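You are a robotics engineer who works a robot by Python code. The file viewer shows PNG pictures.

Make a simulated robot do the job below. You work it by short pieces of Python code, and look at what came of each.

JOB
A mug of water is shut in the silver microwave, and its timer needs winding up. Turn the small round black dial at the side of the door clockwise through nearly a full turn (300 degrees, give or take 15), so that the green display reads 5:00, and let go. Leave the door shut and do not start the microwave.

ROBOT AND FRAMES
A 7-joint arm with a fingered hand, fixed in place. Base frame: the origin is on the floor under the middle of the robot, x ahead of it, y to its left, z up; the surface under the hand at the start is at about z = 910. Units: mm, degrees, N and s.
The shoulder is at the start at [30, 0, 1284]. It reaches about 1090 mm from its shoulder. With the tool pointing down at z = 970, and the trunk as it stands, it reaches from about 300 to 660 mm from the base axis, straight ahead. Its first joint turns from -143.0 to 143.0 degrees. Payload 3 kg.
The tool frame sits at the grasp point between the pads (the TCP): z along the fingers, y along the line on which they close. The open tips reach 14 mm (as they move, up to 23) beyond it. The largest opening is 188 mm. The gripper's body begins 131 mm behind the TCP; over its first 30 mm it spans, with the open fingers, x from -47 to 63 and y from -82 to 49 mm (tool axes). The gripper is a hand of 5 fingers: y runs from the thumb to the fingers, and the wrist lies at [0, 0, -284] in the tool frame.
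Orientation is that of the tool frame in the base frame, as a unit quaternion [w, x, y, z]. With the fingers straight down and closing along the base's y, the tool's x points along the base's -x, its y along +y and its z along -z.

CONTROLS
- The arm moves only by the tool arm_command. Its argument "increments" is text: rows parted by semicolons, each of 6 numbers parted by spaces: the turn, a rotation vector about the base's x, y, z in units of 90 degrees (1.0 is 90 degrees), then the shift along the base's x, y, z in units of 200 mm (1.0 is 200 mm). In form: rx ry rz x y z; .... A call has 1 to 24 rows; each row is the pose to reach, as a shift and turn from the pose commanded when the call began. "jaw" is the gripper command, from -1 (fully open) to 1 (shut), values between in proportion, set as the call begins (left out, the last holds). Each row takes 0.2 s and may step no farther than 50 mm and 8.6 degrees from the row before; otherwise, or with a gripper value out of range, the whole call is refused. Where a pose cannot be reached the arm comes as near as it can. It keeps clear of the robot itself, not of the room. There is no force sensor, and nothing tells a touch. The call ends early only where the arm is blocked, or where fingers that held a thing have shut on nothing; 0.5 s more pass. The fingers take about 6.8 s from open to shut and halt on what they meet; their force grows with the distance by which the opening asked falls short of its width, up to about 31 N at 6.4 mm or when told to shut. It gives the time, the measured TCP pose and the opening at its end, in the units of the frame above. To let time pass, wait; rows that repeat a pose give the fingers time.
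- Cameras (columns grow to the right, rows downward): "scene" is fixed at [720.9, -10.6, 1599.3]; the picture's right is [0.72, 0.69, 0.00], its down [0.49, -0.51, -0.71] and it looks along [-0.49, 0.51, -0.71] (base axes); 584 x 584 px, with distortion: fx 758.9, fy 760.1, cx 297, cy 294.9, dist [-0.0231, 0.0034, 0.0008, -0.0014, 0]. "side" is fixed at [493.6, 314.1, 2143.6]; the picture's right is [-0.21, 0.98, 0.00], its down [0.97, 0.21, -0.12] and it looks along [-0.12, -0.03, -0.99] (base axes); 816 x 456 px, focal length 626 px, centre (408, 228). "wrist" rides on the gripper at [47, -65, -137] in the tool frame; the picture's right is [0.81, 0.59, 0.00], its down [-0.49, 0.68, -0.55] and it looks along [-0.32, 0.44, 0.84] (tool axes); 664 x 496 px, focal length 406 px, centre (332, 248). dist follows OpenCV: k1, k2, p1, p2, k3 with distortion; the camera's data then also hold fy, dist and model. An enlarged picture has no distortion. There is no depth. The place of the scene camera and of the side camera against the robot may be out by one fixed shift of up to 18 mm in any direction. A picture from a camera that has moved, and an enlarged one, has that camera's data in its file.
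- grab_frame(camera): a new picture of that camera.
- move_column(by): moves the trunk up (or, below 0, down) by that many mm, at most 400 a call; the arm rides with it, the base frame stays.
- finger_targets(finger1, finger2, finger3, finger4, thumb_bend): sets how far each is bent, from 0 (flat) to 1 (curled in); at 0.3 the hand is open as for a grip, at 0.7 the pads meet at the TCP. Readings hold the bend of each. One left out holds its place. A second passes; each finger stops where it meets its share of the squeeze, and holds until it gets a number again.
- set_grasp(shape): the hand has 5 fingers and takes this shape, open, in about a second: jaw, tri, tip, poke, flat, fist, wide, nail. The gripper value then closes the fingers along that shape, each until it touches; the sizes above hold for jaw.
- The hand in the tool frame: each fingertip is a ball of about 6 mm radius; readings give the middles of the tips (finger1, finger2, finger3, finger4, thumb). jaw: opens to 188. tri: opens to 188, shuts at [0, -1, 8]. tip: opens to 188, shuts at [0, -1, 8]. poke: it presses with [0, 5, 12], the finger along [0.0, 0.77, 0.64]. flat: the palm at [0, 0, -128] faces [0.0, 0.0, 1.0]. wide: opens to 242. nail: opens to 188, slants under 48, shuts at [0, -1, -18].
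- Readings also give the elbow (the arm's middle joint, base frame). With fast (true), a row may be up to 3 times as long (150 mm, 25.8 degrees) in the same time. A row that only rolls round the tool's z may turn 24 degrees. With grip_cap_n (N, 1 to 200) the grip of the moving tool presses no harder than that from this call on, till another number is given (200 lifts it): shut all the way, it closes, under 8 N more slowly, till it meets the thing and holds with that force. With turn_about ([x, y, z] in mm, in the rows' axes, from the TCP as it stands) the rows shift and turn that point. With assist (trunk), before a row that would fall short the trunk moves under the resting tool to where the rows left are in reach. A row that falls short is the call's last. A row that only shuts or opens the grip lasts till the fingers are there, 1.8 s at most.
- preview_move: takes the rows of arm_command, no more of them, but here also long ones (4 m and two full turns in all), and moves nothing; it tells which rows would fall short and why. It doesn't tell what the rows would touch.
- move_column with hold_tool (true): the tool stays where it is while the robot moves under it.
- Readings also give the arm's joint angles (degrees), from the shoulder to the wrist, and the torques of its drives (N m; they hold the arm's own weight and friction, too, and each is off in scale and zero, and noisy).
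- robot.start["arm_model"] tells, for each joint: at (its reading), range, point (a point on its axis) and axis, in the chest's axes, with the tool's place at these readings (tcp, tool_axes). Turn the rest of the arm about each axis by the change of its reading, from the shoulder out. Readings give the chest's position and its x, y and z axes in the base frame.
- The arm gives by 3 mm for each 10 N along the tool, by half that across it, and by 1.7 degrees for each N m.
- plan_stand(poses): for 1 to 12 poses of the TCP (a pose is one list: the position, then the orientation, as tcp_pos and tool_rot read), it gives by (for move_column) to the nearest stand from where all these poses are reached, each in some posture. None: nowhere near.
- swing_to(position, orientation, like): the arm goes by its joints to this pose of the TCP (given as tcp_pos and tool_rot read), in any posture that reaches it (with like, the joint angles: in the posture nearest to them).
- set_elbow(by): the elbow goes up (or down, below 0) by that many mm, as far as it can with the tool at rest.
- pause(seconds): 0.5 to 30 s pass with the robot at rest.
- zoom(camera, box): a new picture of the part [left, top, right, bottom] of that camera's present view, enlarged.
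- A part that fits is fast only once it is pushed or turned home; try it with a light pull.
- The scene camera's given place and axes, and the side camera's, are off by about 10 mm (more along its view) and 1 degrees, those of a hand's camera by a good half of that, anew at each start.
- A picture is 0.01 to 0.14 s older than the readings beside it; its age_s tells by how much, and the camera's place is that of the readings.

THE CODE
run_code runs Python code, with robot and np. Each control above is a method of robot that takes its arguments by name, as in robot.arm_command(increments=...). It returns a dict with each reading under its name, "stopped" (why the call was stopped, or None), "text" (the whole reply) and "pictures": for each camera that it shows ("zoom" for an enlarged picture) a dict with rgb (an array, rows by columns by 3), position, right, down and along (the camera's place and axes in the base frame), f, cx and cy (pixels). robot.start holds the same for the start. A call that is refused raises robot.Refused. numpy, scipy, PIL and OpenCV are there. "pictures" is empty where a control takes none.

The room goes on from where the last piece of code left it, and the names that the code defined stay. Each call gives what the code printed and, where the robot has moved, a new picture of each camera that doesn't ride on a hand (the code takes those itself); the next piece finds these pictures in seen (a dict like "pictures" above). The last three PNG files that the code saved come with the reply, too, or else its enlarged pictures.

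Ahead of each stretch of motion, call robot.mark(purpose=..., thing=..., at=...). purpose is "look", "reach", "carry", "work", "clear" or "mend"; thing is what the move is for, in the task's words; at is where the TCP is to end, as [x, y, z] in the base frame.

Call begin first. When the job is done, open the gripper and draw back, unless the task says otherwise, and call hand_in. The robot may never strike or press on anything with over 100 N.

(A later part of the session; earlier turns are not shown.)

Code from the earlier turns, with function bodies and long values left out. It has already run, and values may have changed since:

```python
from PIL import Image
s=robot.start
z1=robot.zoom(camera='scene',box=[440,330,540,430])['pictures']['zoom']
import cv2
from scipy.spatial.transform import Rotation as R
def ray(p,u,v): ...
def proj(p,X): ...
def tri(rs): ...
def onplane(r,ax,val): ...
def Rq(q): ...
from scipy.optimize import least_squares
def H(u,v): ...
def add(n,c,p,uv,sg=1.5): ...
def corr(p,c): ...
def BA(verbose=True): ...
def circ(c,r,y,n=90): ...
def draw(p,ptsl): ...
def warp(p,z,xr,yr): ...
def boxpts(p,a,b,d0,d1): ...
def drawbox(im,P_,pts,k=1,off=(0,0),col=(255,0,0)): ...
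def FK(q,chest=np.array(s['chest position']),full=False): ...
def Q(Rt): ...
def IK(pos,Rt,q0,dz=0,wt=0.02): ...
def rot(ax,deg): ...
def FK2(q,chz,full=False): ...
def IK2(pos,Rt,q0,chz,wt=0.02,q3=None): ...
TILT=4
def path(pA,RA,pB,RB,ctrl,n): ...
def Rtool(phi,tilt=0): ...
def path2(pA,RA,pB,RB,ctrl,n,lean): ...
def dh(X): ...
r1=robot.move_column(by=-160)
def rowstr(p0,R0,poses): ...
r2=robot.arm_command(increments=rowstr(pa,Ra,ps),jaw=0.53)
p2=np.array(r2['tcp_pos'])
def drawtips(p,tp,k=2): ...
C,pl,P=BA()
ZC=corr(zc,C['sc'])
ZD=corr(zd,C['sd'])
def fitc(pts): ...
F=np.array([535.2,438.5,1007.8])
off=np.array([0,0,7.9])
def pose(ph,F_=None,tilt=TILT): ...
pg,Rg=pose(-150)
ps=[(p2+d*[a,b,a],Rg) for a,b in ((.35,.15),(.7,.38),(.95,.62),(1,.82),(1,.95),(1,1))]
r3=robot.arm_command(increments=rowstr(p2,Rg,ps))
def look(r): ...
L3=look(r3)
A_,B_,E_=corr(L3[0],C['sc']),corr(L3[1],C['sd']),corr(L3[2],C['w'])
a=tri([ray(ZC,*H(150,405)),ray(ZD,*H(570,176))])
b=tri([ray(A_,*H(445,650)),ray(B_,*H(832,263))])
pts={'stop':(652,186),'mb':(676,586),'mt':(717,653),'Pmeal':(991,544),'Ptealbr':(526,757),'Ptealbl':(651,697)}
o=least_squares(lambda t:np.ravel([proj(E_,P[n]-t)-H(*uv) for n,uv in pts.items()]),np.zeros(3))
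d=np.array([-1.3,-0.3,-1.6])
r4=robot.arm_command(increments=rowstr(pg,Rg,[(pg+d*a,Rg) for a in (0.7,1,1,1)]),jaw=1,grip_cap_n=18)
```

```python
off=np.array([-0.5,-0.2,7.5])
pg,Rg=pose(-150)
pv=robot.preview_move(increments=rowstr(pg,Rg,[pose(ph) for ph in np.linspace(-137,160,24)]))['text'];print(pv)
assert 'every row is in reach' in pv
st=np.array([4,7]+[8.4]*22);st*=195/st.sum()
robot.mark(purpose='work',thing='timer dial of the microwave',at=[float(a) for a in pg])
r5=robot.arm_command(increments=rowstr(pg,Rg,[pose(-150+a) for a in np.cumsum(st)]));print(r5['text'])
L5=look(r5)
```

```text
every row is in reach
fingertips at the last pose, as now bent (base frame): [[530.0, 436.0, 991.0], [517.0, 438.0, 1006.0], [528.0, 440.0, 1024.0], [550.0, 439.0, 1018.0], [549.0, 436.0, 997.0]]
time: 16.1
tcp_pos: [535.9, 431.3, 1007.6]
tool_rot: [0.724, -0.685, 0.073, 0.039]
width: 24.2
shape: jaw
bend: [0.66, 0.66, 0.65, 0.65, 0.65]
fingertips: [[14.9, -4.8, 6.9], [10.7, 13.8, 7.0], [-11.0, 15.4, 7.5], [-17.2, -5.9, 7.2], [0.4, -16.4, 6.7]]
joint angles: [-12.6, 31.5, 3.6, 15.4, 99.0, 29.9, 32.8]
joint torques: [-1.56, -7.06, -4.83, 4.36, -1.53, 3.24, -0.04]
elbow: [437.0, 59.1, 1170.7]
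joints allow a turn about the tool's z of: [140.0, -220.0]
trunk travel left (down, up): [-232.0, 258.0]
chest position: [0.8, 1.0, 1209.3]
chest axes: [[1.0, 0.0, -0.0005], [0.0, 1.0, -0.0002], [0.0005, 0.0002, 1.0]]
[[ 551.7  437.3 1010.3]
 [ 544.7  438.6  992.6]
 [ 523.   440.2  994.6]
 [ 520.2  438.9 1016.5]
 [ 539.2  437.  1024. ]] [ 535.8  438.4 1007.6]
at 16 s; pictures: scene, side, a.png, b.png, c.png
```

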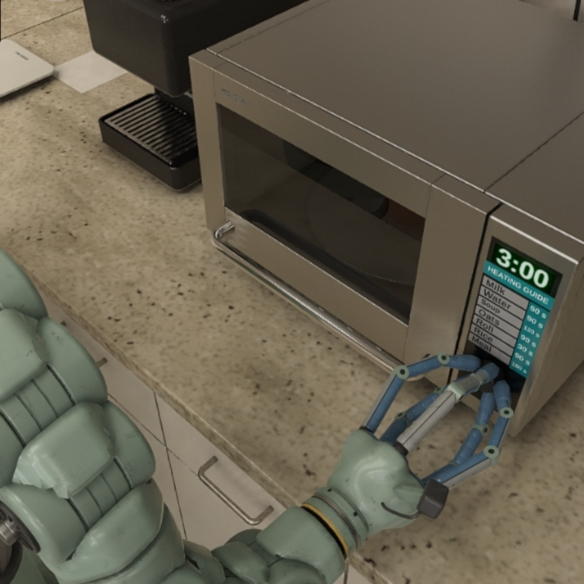

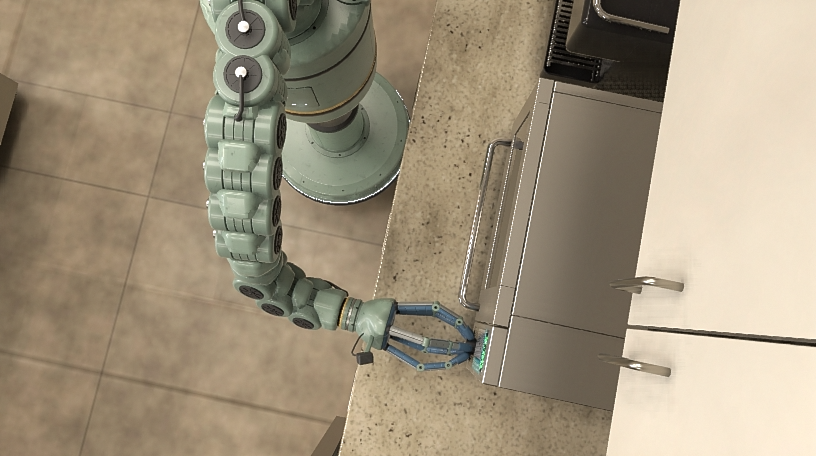

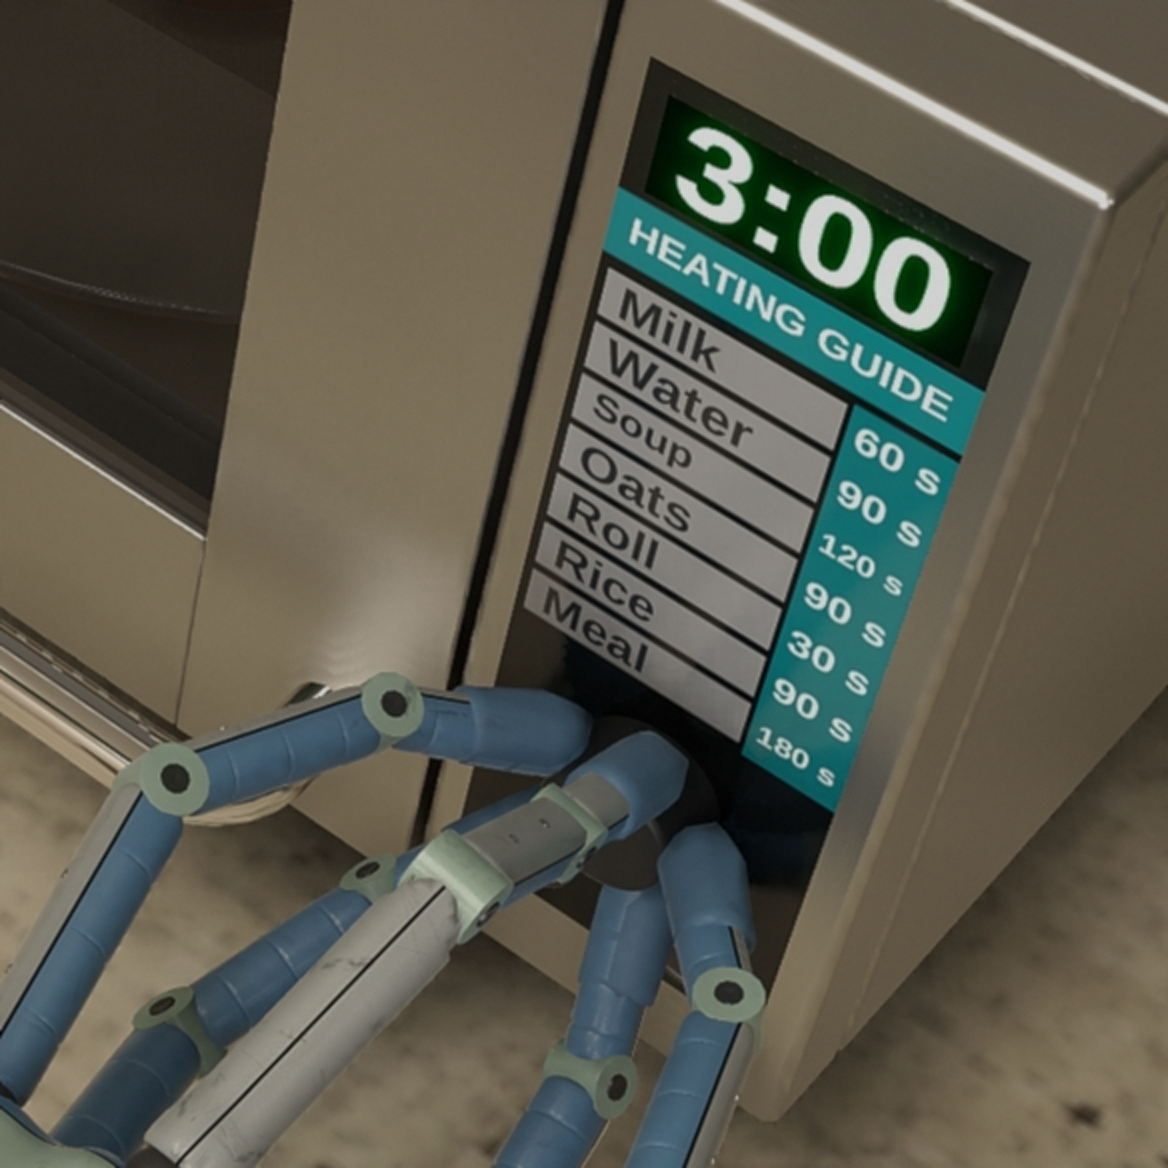

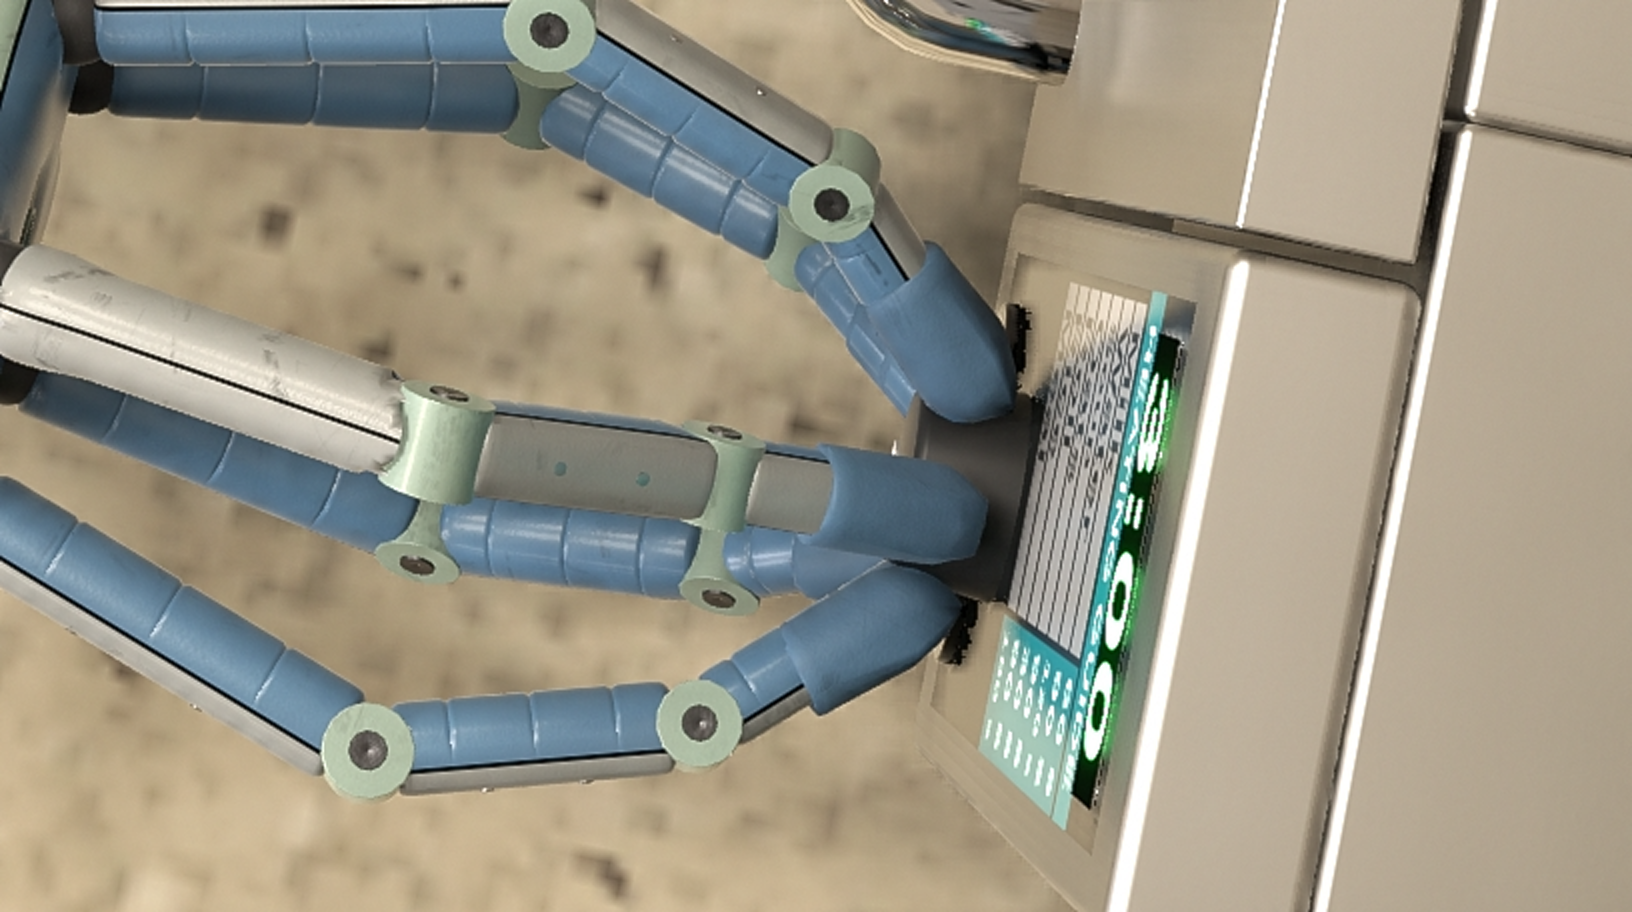

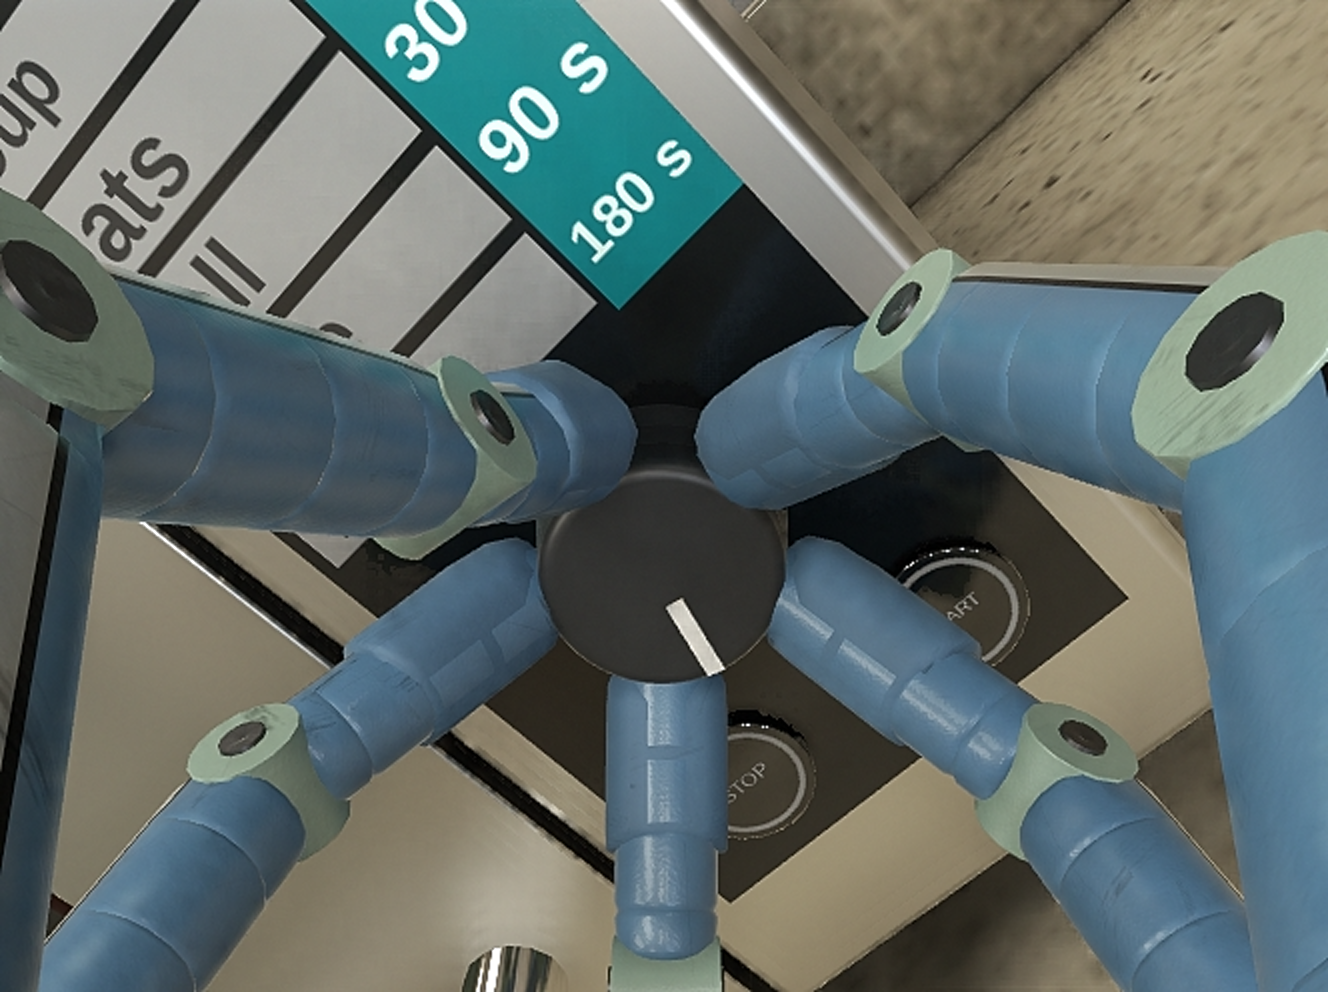

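```python
mult=np.array([1,3,2,4,1,3,1])
def Jac(q):
    J=[];Jz=[]
    for i in range(7):
        dq=np.zeros(7);dq[i]=0.01
        a=FK2(q+dq,1209.3,True);b=FK2(q,1209.3,True)
        J.append((a[0]-b[0])/np.radians(.01)/1000/mult[i]);Jz.append((a[2][:,2]-b[2][:,2])/np.radians(.01)/1000/mult[i])
    Jz=np.array(Jz)
    return np.array(J),9.81*np.c_[Jz[:,1:6].mean(1),Jz[:,6:13].mean(1),Jz[:,13]*.8+Jz[:,14]*.2]
A=np.vstack([Jac(np.array(r['joint angles']))[1] for r in (s,r1,r2,r3)]);b=np.concatenate([r['joint torques'] for r in (s,r1,r2,r3)])
ms=np.linalg.lstsq(A,b,rcond=None)[0];print(ms,(A@ms-b).std())
def force(r):
    J,Gm=Jac(np.array(r['joint angles']));dt=Gm@ms-np.array(r['joint torques'])
    f=np.linalg.lstsq(J,dt,rcond=None)[0];return f.round(1),(J@f-dt).round(2)
for r in (r3,r4,r5): print(force(r))
zf=robot.zoom(camera='scene',box=[380,440,480,540])['pictures']['zoom'];zg=robot.zoom(camera='side',box=[300,315,436,391])['pictures']['zoom']
Image.fromarray((255*(zf['rgb']/255.)**.6).astype(np.uint8)).save('a.png');Image.fromarray((255*(zg['rgb']/255.)**.6).astype(np.uint8)).save('b.png')
```

```text
[2.86210834 1.15527251 0.89154834] 0.44109386667100536
(array([-0.7, -0.3,  0.6]), array([-0.07,  0.26,  0.07,  0.47,  0.72,  0.27, -0.03]))
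(array([3.4, 1.7, 0.4]), array([ 0.1 ,  0.36, -0.15,  0.97,  1.22,  0.39, -0.1 ]))
(array([15.8,  8.6,  1.1]), array([ 0.85, -0.  , -1.58,  3.06,  2.96,  0.47, -0.04]))
at 16 s; pictures: a.png, b.png
```

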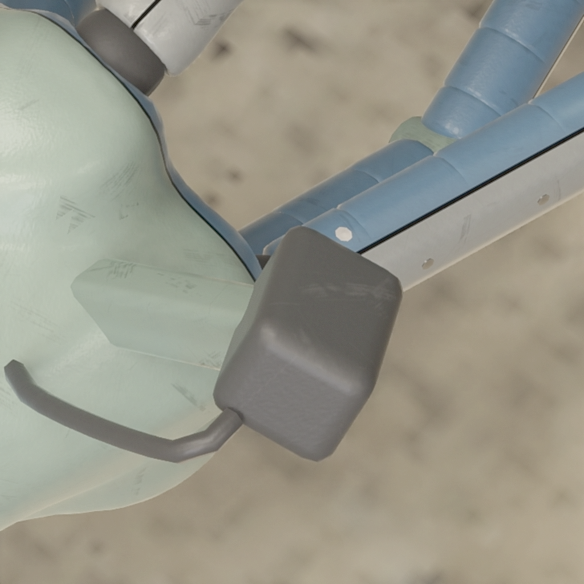

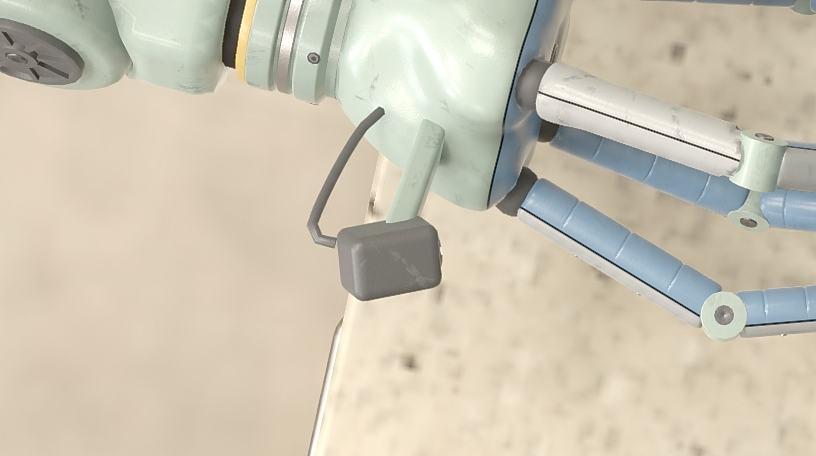

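```python
for mult in (np.ones(7),np.array([1,3,2,4,1,3,1])):
    A=np.vstack([Jac(np.array(r['joint angles']))[1] for r in (s,r1,r2,r3)])
    ms=np.linalg.lstsq(A,b,rcond=None)[0];print(ms,(A@ms-b).std())
    for r in (r3,r4,r5): print(force(r))
# torque at the first or last hinge of each group
def JacH(q,which):
    p=np.array([30.2,-0.4,1209.3]);M=rot([0,0,-1],q[0]);L=60.6;hs=[(p.copy(),np.array([0,0,-1.]))];pts=[p.copy()]
    for ax,a,l in [([0,1,0],q[1],L)]*3+[([1,0,0],q[2],L)]*2+[([0,1,0],q[3],L)]*4+[([0,0,1],q[4],57.6)]+[([0,1,0],q[5],60)]*3+[([0,0,1],q[6],223.9)]:
        hs.append((p.copy(),M@np.array(ax)));M=M@rot(ax,a);p=p+M[:,2]*l;pts.append(p.copy())
    pts=np.array(pts);cm=(pts[1:]+pts[:-1])/2;cm[-1]=pts[-2]*.7+pts[-1]*.3
    J=[];Gm=[]
    for k in which:
        o,a=hs[k];J.append(np.cross(a,p-o)/1000)
        g=np.array([np.cross(a,c-o)[2]/1000*9.81*(j+1>=k) for j,c in enumerate(cm)]);Gm.append([g[:5].sum(),g[5:9].sum(),g[9:13].sum(),g[13]])
    return np.array(J),np.array(Gm)
for which in ([0,1,4,6,10,11,14],[0,3,5,9,10,13,14]):
    A=np.vstack([JacH(r['joint angles'],which)[1] for r in (s,r1,r2,r3)]);mh=np.linalg.lstsq(A,b,rcond=None)[0];print(which,mh,(A@mh-b).std())
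    for r in (r3,r4,r5):
        J,Gm=JacH(r['joint angles'],which);dt=Gm@mh-np.array(r['joint torques']);f=np.linalg.lstsq(J,dt,rcond=None)[0];print(f.round(1),(J@f-dt).round(2))
ZF=corr(zf,C['sc']);ZG=corr(zg,C['sd'])
for a_,b_ in (((320,460),(360,300)),((368,388),(439,287)),((262,340),(352,250))):
    X,e=tri([ray(ZF,*a_),ray(ZG,*b_)]);print(X,e,[(R.from_rotvec([0,np.radians(t),0]).apply(X-F)+F).round(1) for t in (105,110)])
```

```text
[1.57031762 0.42768504 0.15117295] 0.6758281754620232
(array([ 0.4,  0.7, -0.1]), array([-0.12,  0.23,  0.05,  0.29,  1.84,  0.24, -0.03]))
(array([ 2. ,  1. , -0.1]), array([-0.16,  0.2 ,  0.08,  0.27,  1.65,  0.21, -0.1 ]))
(array([ 7.3,  2. , -0.1]), array([ 0.56, -0.25, -0.45,  0.44,  0.7 , -0.2 , -0.04]))
[2.86210834 1.15527251 0.89154834] 0.44109386667100536
(array([-0.7, -0.3,  0.6]), array([-0.07,  0.26,  0.07,  0.47,  0.72,  0.27, -0.03]))
(array([3.4, 1.7, 0.4]), array([ 0.1 ,  0.36, -0.15,  0.97,  1.22,  0.39, -0.1 ]))
(array([15.8,  8.6,  1.1]), array([ 0.85, -0.  , -1.58,  3.06,  2.96,  0.47, -0.04]))
[0, 1, 4, 6, 10, 11, 14] [-3.78160412  5.00155467 -2.65520014  3.18534969] 0.5194441455203197
[-2.4 -2.2  1.7] [ 0.14  0.16 -0.13  0.38  0.56  0.25 -0.03]
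[ 1.6 -0.4  1.8] [ 0.35  0.31 -0.35  0.75  1.08  0.49 -0.1 ]
[17.3  9.4  6.4] [ 1.11  1.01 -1.65  2.77  4.23  2.08 -0.04]
[0, 3, 5, 9, 10, 13, 14] [ 0.77528888 -0.0679651   0.34116484  1.04551039] 0.20776311128963892
[-0.4 -0.1  0.3] [-0.07  0.09  0.07 -0.07  0.11  0.08 -0.03]
[ 4.   2.2 -0.4] [ 0.07  0.19 -0.14  0.61  0.58  0.1  -0.1 ]
[15.7  8.9 -0.5] [ 0.69 -0.29 -1.39  3.82  2.32 -0.04 -0.04]
[ 601.3  260.3 1053.9] [2.3, 2.3] [array([562.6, 260.3, 932. ]), array([555.9, 260.3, 929.9])]
[ 595.5  281.3 1038.7] [1.4, 1.4] [array([549.4, 281.3, 941.6]), array([543.6, 281.3, 940.6])]
[ 588.2  257.3 1074.4] [0.3, 0.3] [array([585.8, 257.3, 939.4]), array([579.7, 257.3, 935.2])]
at 16 s; pictures: none, as the robot has not moved
```

```python
def hinges(q):
    p=np.array([30.2,-0.4,1209.3]);M=rot([0,0,-1],q[0]);L=60.6;hs=[(p.copy(),np.array([0,0,-1.]))]
    for ax,a,l in [([0,1,0],q[1],L)]*3+[([1,0,0],q[2],L)]*2+[([0,1,0],q[3],L)]*4+[([0,0,1],q[4],57.6)]+[([0,1,0],q[5],60)]*3+[([0,0,1],q[6],223.9)]:
        hs.append((p.copy(),M@np.array(ax)));M=M@rot(ax,a);p=p+M[:,2]*l
    return hs,p,M
hs,pt,M=hinges(r5['joint angles']);print(pt,[h[0].round() for h in hs[10:]])
J,Gm=JacH(r5['joint angles'],[0,3,5,9,10,13,14]);dt=Gm@mh-np.array(r5['joint torques']);print(dt.round(2))
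grp=[[0],[1,2,3],[4,5],[6,7,8,9],[10],[11,12,13],[14]]
for name,gs in (('last',[g[-1:] for g in grp]),('sum',grp)):
  for back in (-8,60,130,180,240,300):
    c=pt-M[:,2]*back;J=np.array([sum(np.cross(hs[k][1],c-hs[k][0]) for k in g)/1000 for g in gs])
    f=np.linalg.lstsq(J,dt,rcond=None)[0];print(name,back,f.round(1),(J@f-dt).round(2))
zf=robot.zoom(camera='scene',box=[160,344,440,584])['pictures']['zoom'];zg=robot.zoom(camera='side',box=[200,245,450,385])['pictures']['zoom']
Image.fromarray(zf['rgb']).save('a.png');Image.fromarray(zg['rgb']).save('b.png')
```

```text
[ 536.52086387  429.88045348 1006.96229907] [array([ 461.,   61., 1116.]), array([ 485.,   63., 1064.]), array([ 507.,   94., 1018.]), array([522., 147., 993.]), array([525., 207., 996.])]
[ 1.56 -4.32  4.69 -6.42  2.64 -1.96  0.04]
last -8 [15.4  8.9 -0.3] [ 0.69 -0.28 -1.4   3.86  2.34 -0.01 -0.04]
last 60 [19.   9.5 -2.4] [ 0.71 -0.4  -1.36  3.44  2.19 -0.3  -0.04]
last 130 [25.4 10.7 -6.6] [ 0.73 -0.4  -1.31  2.74  2.03 -0.59 -0.04]
last 180 [ 33.   12.  -12.2] [ 0.74 -0.24 -1.3   1.89  1.89 -0.62 -0.04]
last 240 [ 46.2  12.9 -22.4] [ 0.88  0.12 -1.47  0.37  1.42  0.22 -0.04]
last 300 [ 47.1   6.5 -22.8] [ 1.42 -0.11 -2.22 -0.01 -0.44  2.6  -0.04]
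sum -8 [ 6.6  1.5 -0. ] [ 0.58 -0.64 -0.4   0.56 -0.42 -0.6  -0.04]
sum 60 [ 7.2  0.9 -0.4] [ 0.65 -0.44 -0.45  0.27 -0.7  -0.57 -0.04]
sum 130 [ 7.9  0.1 -0.9] [ 0.75 -0.16 -0.52 -0.07 -1.02 -0.39 -0.04]
sum 180 [ 8.4 -0.6 -1.3] [ 0.85  0.06 -0.57 -0.31 -1.3  -0.1  -0.04]
sum 240 [ 8.7 -1.9 -1.5] [ 1.02  0.25 -0.63 -0.48 -1.7   0.5  -0.04]
sum 300 [ 8.2 -3.5 -1.1] [ 1.23  0.16 -0.68 -0.28 -2.16  1.25 -0.04]
at 16 s; pictures: a.png, b.png
```

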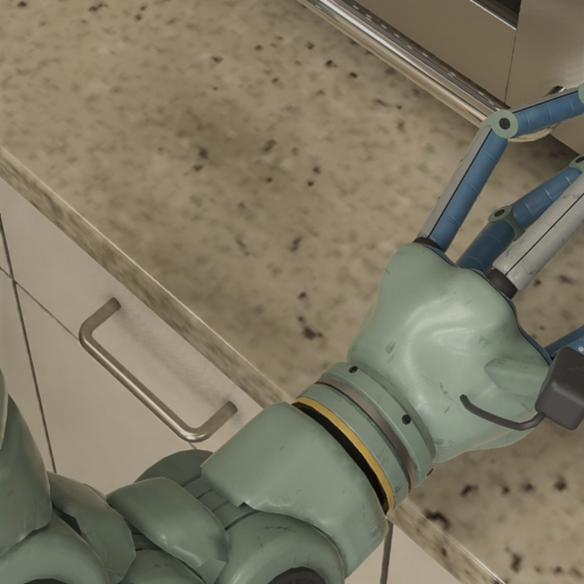

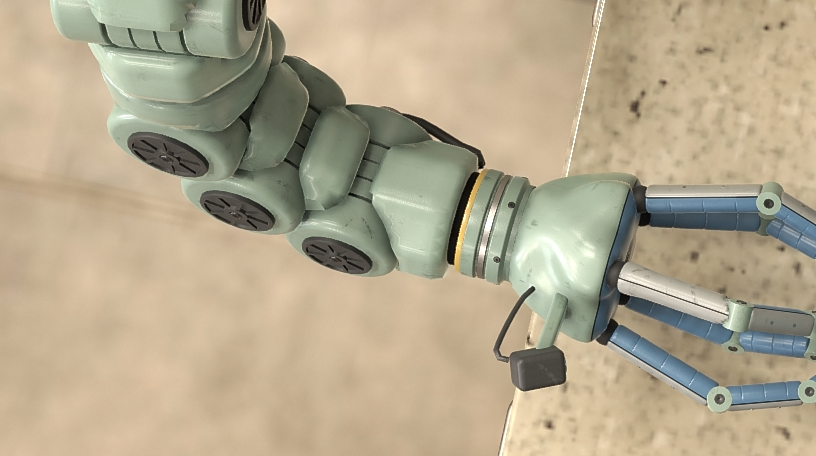

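```python
pm,Rm=pose(45)
st=np.array([4,7]+[8.4]*10+[6.5,3.5]);st*=105.7/st.sum()
ps=[]
for i,a in enumerate(np.cumsum(st)):
    u=min(1,(i+1)/4);Rt=Rtool(45+a,TILT)
    ps.append((F+[0.7*u,0,0]-Rt.apply(off+[0.4*u,0,0]),Rt))
robot.mark(purpose='work',thing='timer dial of the microwave',at=[float(a) for a in ps[-1][0]])
r6=robot.arm_command(increments=rowstr(pm,Rm,ps));print(r6['text'])
pe,Re=ps[-1]
L6=look(r6)
```

```text
time: 19.4
tcp_pos: [535.3, 430.9, 1006.3]
tool_rot: [0.379, -0.384, 0.62, 0.57]
width: 23.9
shape: jaw
bend: [0.66, 0.66, 0.65, 0.65, 0.65]
fingertips: [[14.9, -4.8, 6.9], [10.7, 13.8, 7.0], [-11.0, 15.4, 7.5], [-17.2, -5.9, 7.2], [0.4, -16.4, 6.7]]
joint angles: [-9.2, 29.4, 0.9, 16.6, 96.8, 27.6, 139.9]
joint torques: [-1.27, -13.82, -2.32, -0.72, 0.36, 5.34, -0.08]
elbow: [439.4, 59.3, 1207.2]
joints allow a turn about the tool's z of: [30.0, -310.0]
trunk travel left (down, up): [-232.0, 258.0]
chest position: [0.7, 1.0, 1209.3]
chest axes: [[1.0, 0.0, -0.0004], [0.0, 1.0, -0.0002], [0.0004, 0.0002, 1.0]]
[[ 533.7  436.9  990.3]
 [ 518.5  438.2 1001.9]
 [ 526.2  439.7 1022.2]
 [ 548.1  438.5 1019. ]
 [ 550.2  436.7  998.7]] [ 535.3  438.  1006.4]
at 19 s; pictures: scene, side, a.png, b.png, c.png
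```

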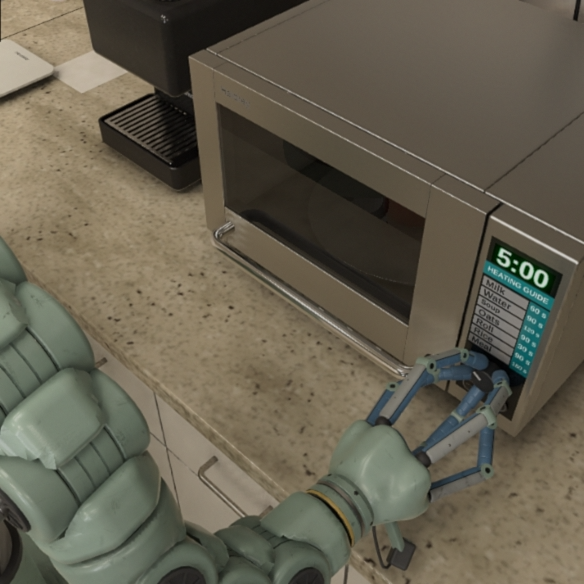

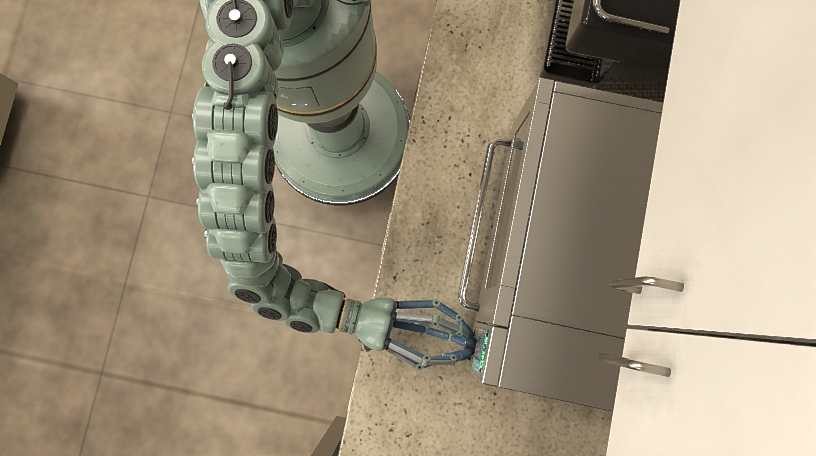

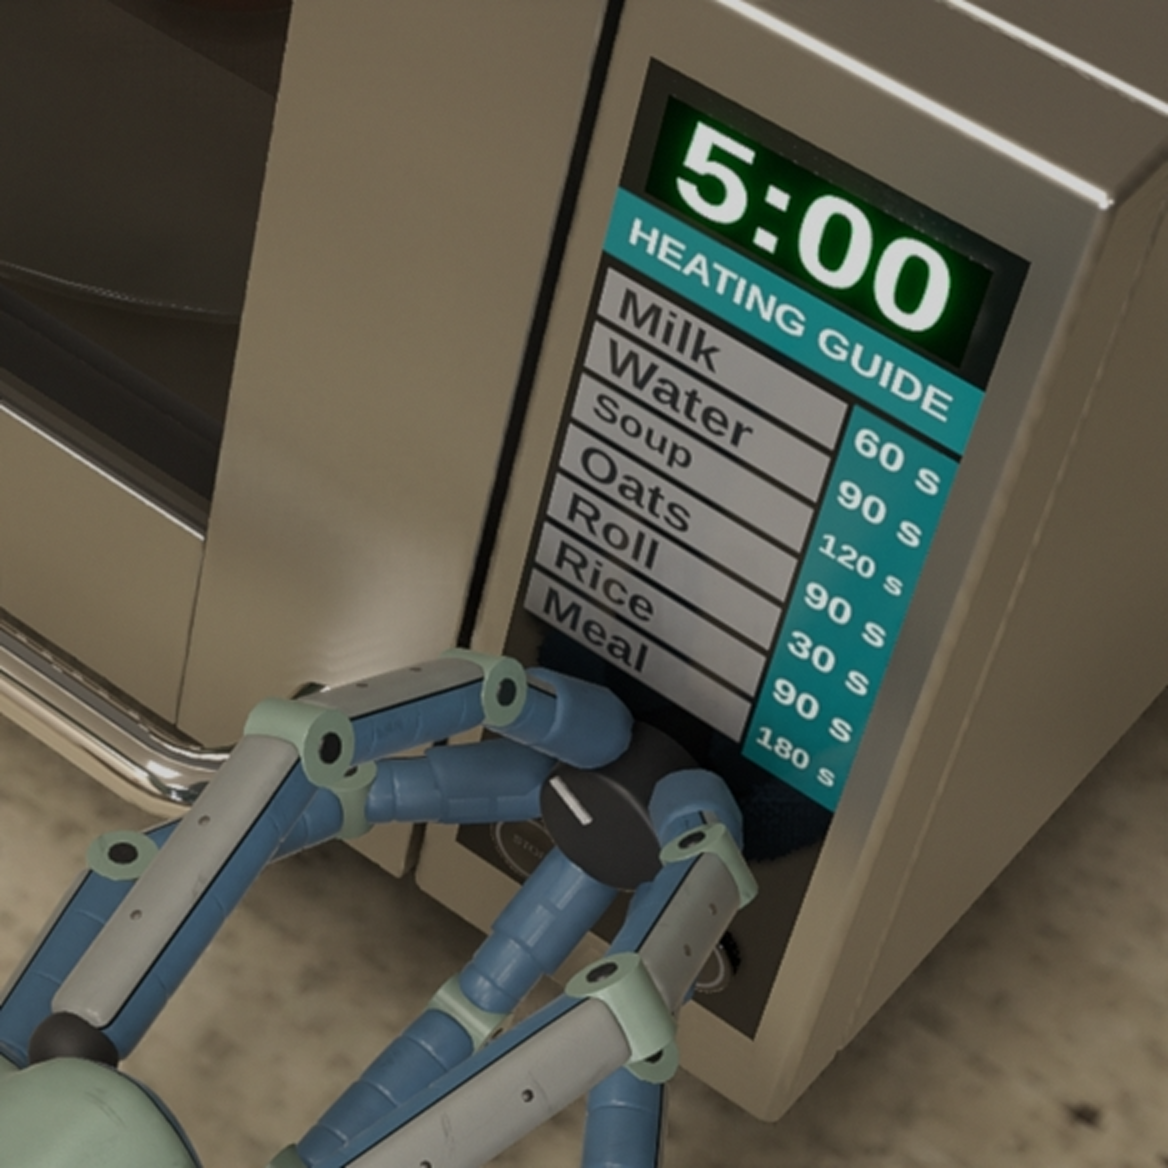

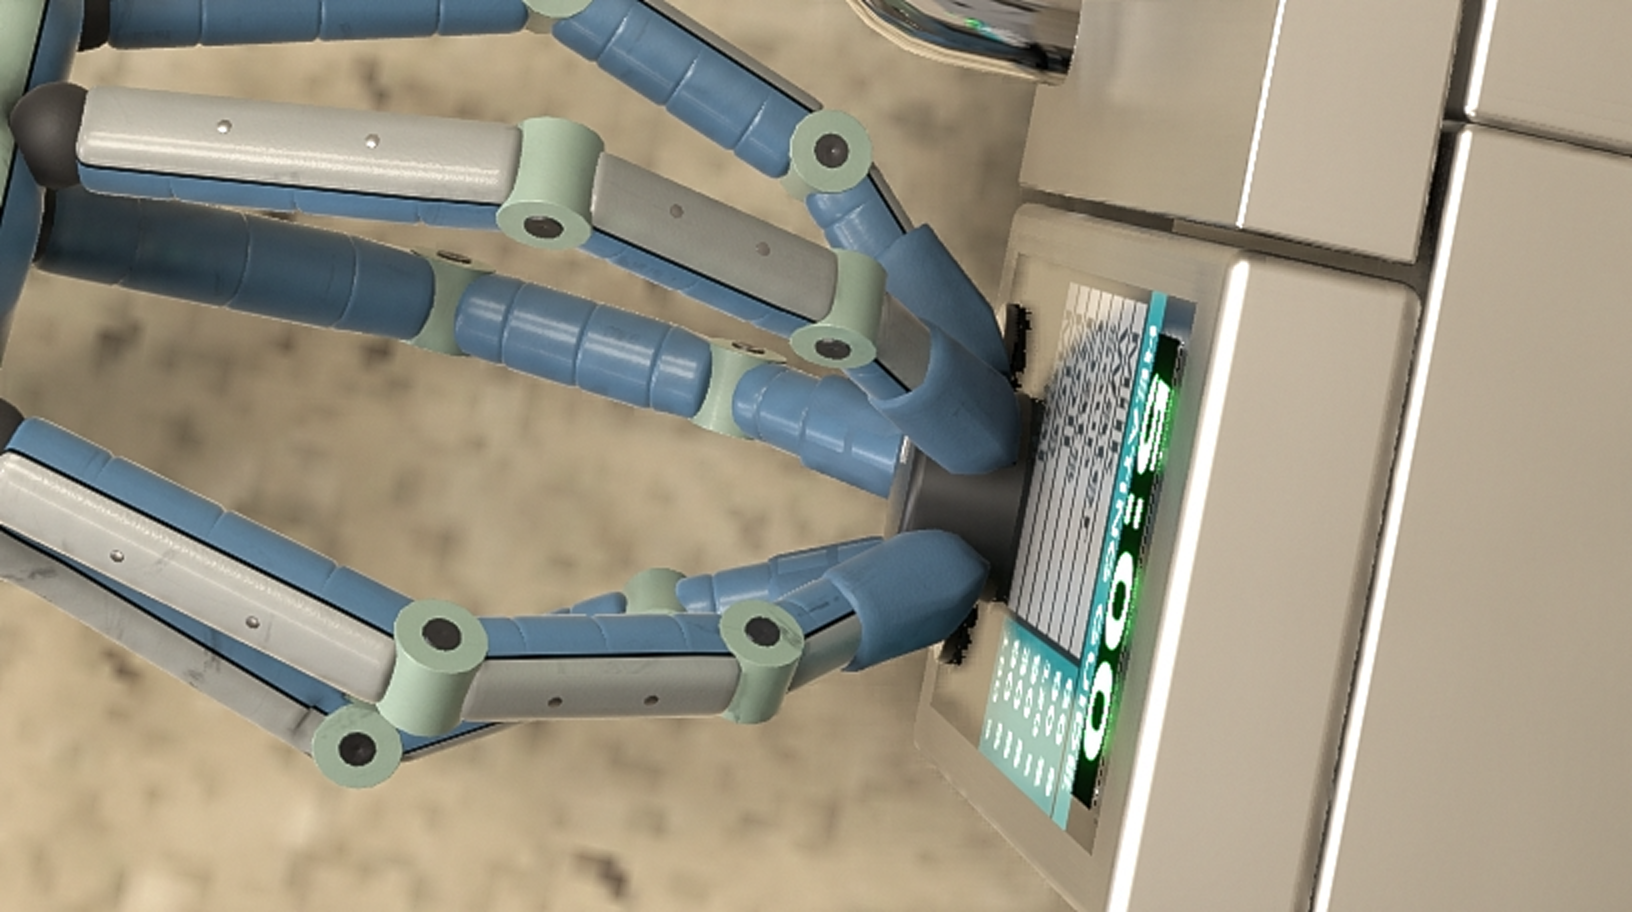

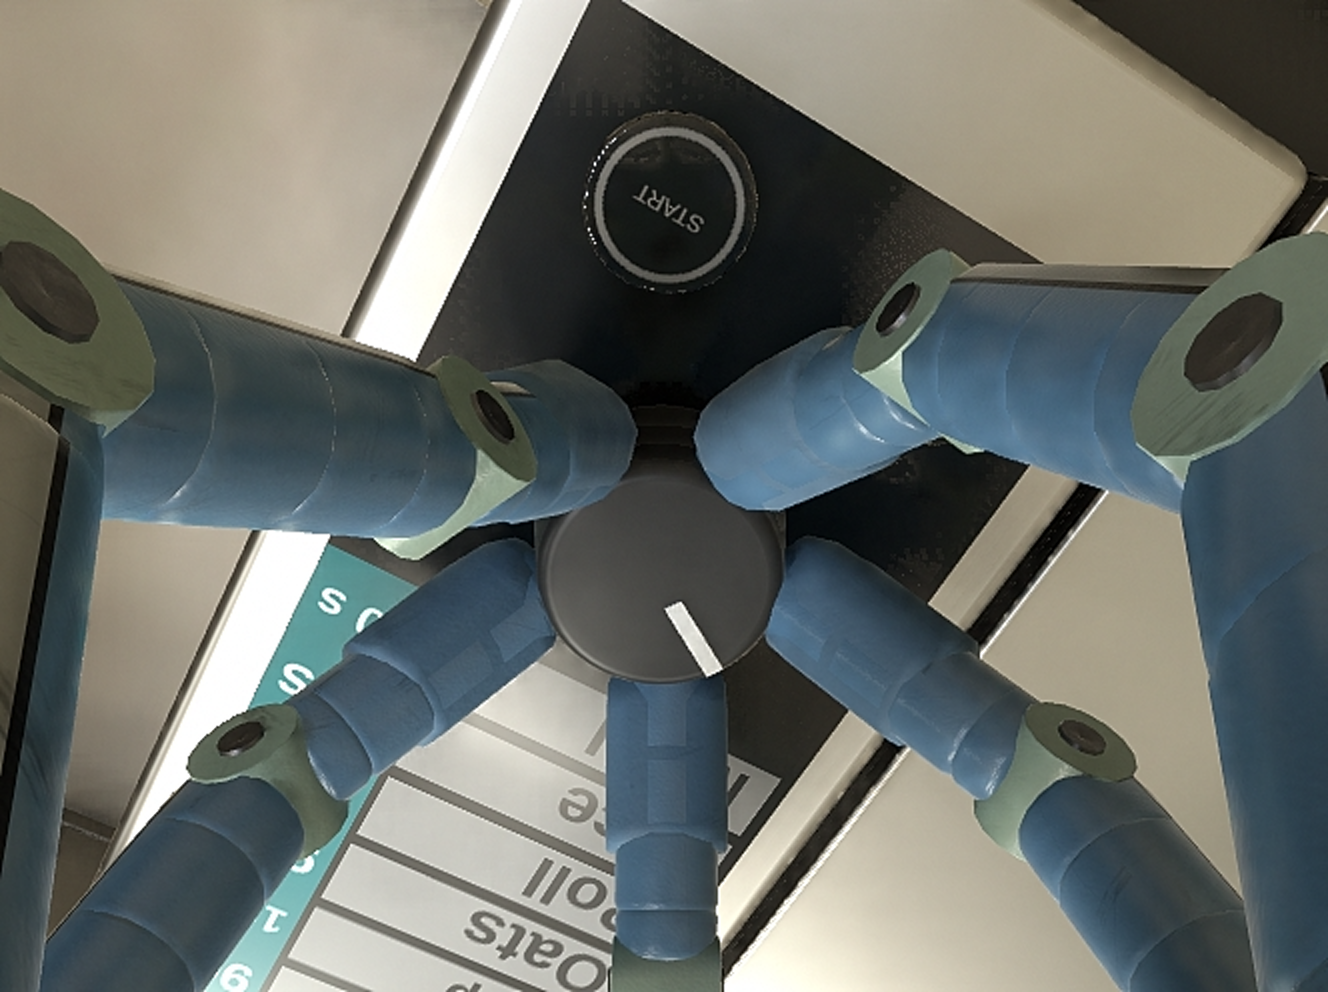

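```python
end=pe+[0,-120,55]
n=14;ps=[]
for i in range(1,n+1):
    t=i/n;u=0.5*t+0.5*(3*t*t-2*t**3)
    ps.append(((1-u)**2*pe+2*u*(1-u)*(pe+[0,-70,0])+u*u*end,Re))
pv=robot.preview_move(increments=rowstr(pe,Re,ps))['text'];print(pv);assert 'every row is in reach' in pv
robot.mark(purpose='clear',thing='timer dial of the microwave',at=[float(a) for a in end])
r7=robot.arm_command(increments='0 0 0 0 0 0',jaw=0.53);print(r7['width'],r7['fingertips'])
assert r7['width']>37
r8=robot.arm_command(increments=rowstr(pe,Re,ps),jaw=-1);print(r8['text'])
zh=robot.zoom(camera='scene',box=[440,330,540,430])['pictures']['zoom']
zi=robot.zoom(camera='scene',box=[370,170,584,450])['pictures']['zoom']
Image.fromarray(zh['rgb']).save('a.png');Image.fromarray(zi['rgb']).save('b.png')
def markang(z):
    Z=corr(z,C['sc']);g=z['rgb'].min(2);ys,xs=np.nonzero(g>140)
    o=Z['position'];d=np.outer((xs-Z['cx'])/Z['f'],Z['right'])+np.outer((ys-Z['cy'])/Z['f'],Z['down'])+Z['along']
    X=(o+d*((433.1-o[1])/d[:,1])[:,None])[:,[0,2]]-[535.2,1007.8];X=X[np.linalg.norm(X,axis=1)<13.6]
    c=X.mean(0);return np.degrees(np.arctan2(c[0],c[1]))
print('dial turned',(markang(zh)-markang(z1))%360)
```

```text
every row is in reach
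fingertips at the last pose, as now bent (base frame): [[534.0, 316.0, 1046.0], [518.0, 318.0, 1059.0], [526.0, 319.0, 1078.0], [548.0, 318.0, 1075.0], [551.0, 316.0, 1055.0]]
43.5 [[27.4, -9.2, 8.6], [15.6, 22.2, 8.4], [-15.8, 21.3, 7.6], [-26.4, -9.0, 8.2], [0.0, -29.4, 8.8]]
time: 23.8
tcp_pos: [534.7, 309.1, 1060.8]
tool_rot: [0.379, -0.384, 0.62, 0.569]
width: 187.8
shape: jaw
bend: [0.3, 0.3, 0.3, 0.3, 0.3]
fingertips: [[95.1, -31.1, 7.4], [58.6, 81.3, 7.7], [-58.5, 81.1, 7.5], [-94.8, -31.3, 7.8], [-0.5, -100.4, 7.9]]
joint angles: [2.3, 25.8, 3.7, 19.1, 80.8, 29.5, 140.4]
joint torques: [-0.56, -13.22, -0.21, -0.56, 1.32, 1.24, -0.1]
elbow: [433.6, -43.8, 1263.9]
joints allow a turn about the tool's z of: [30.0, -320.0]
trunk travel left (down, up): [-232.0, 258.0]
chest position: [0.3, 0.8, 1209.3]
chest axes: [[1.0, 0.0, 0.0], [0.0, 1.0, 0.0], [0.0, 0.0, 1.0]]
dial turned 303.5840071858804
at 24 s; pictures: scene, side, a.png, b.png
```

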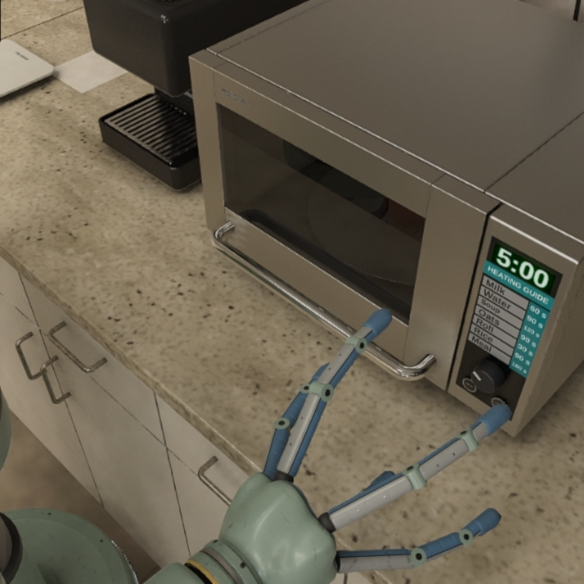

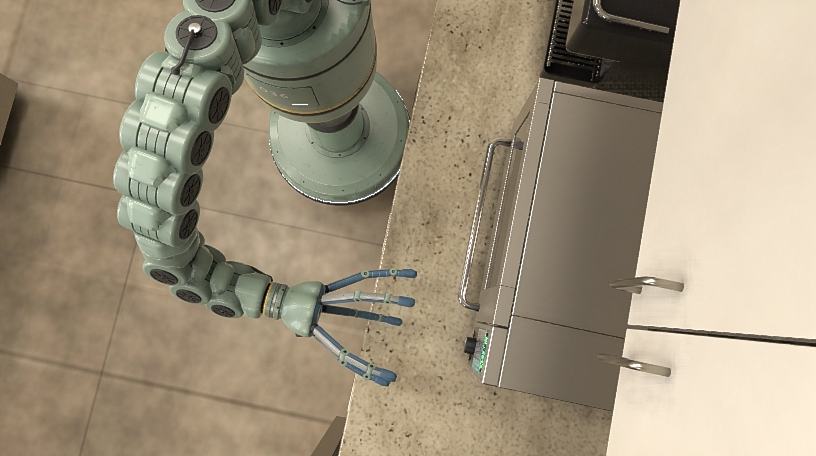

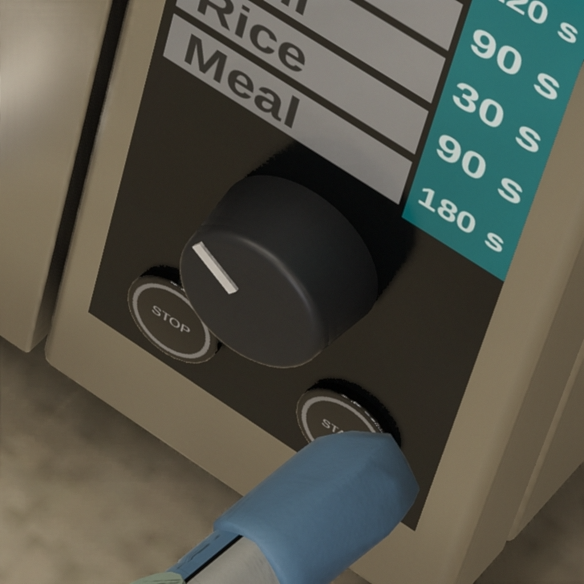

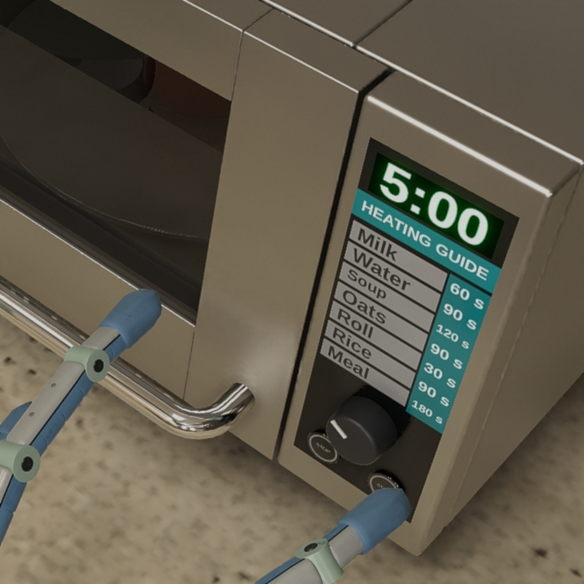

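Request:
hand_in()

```text
Handed in.
```

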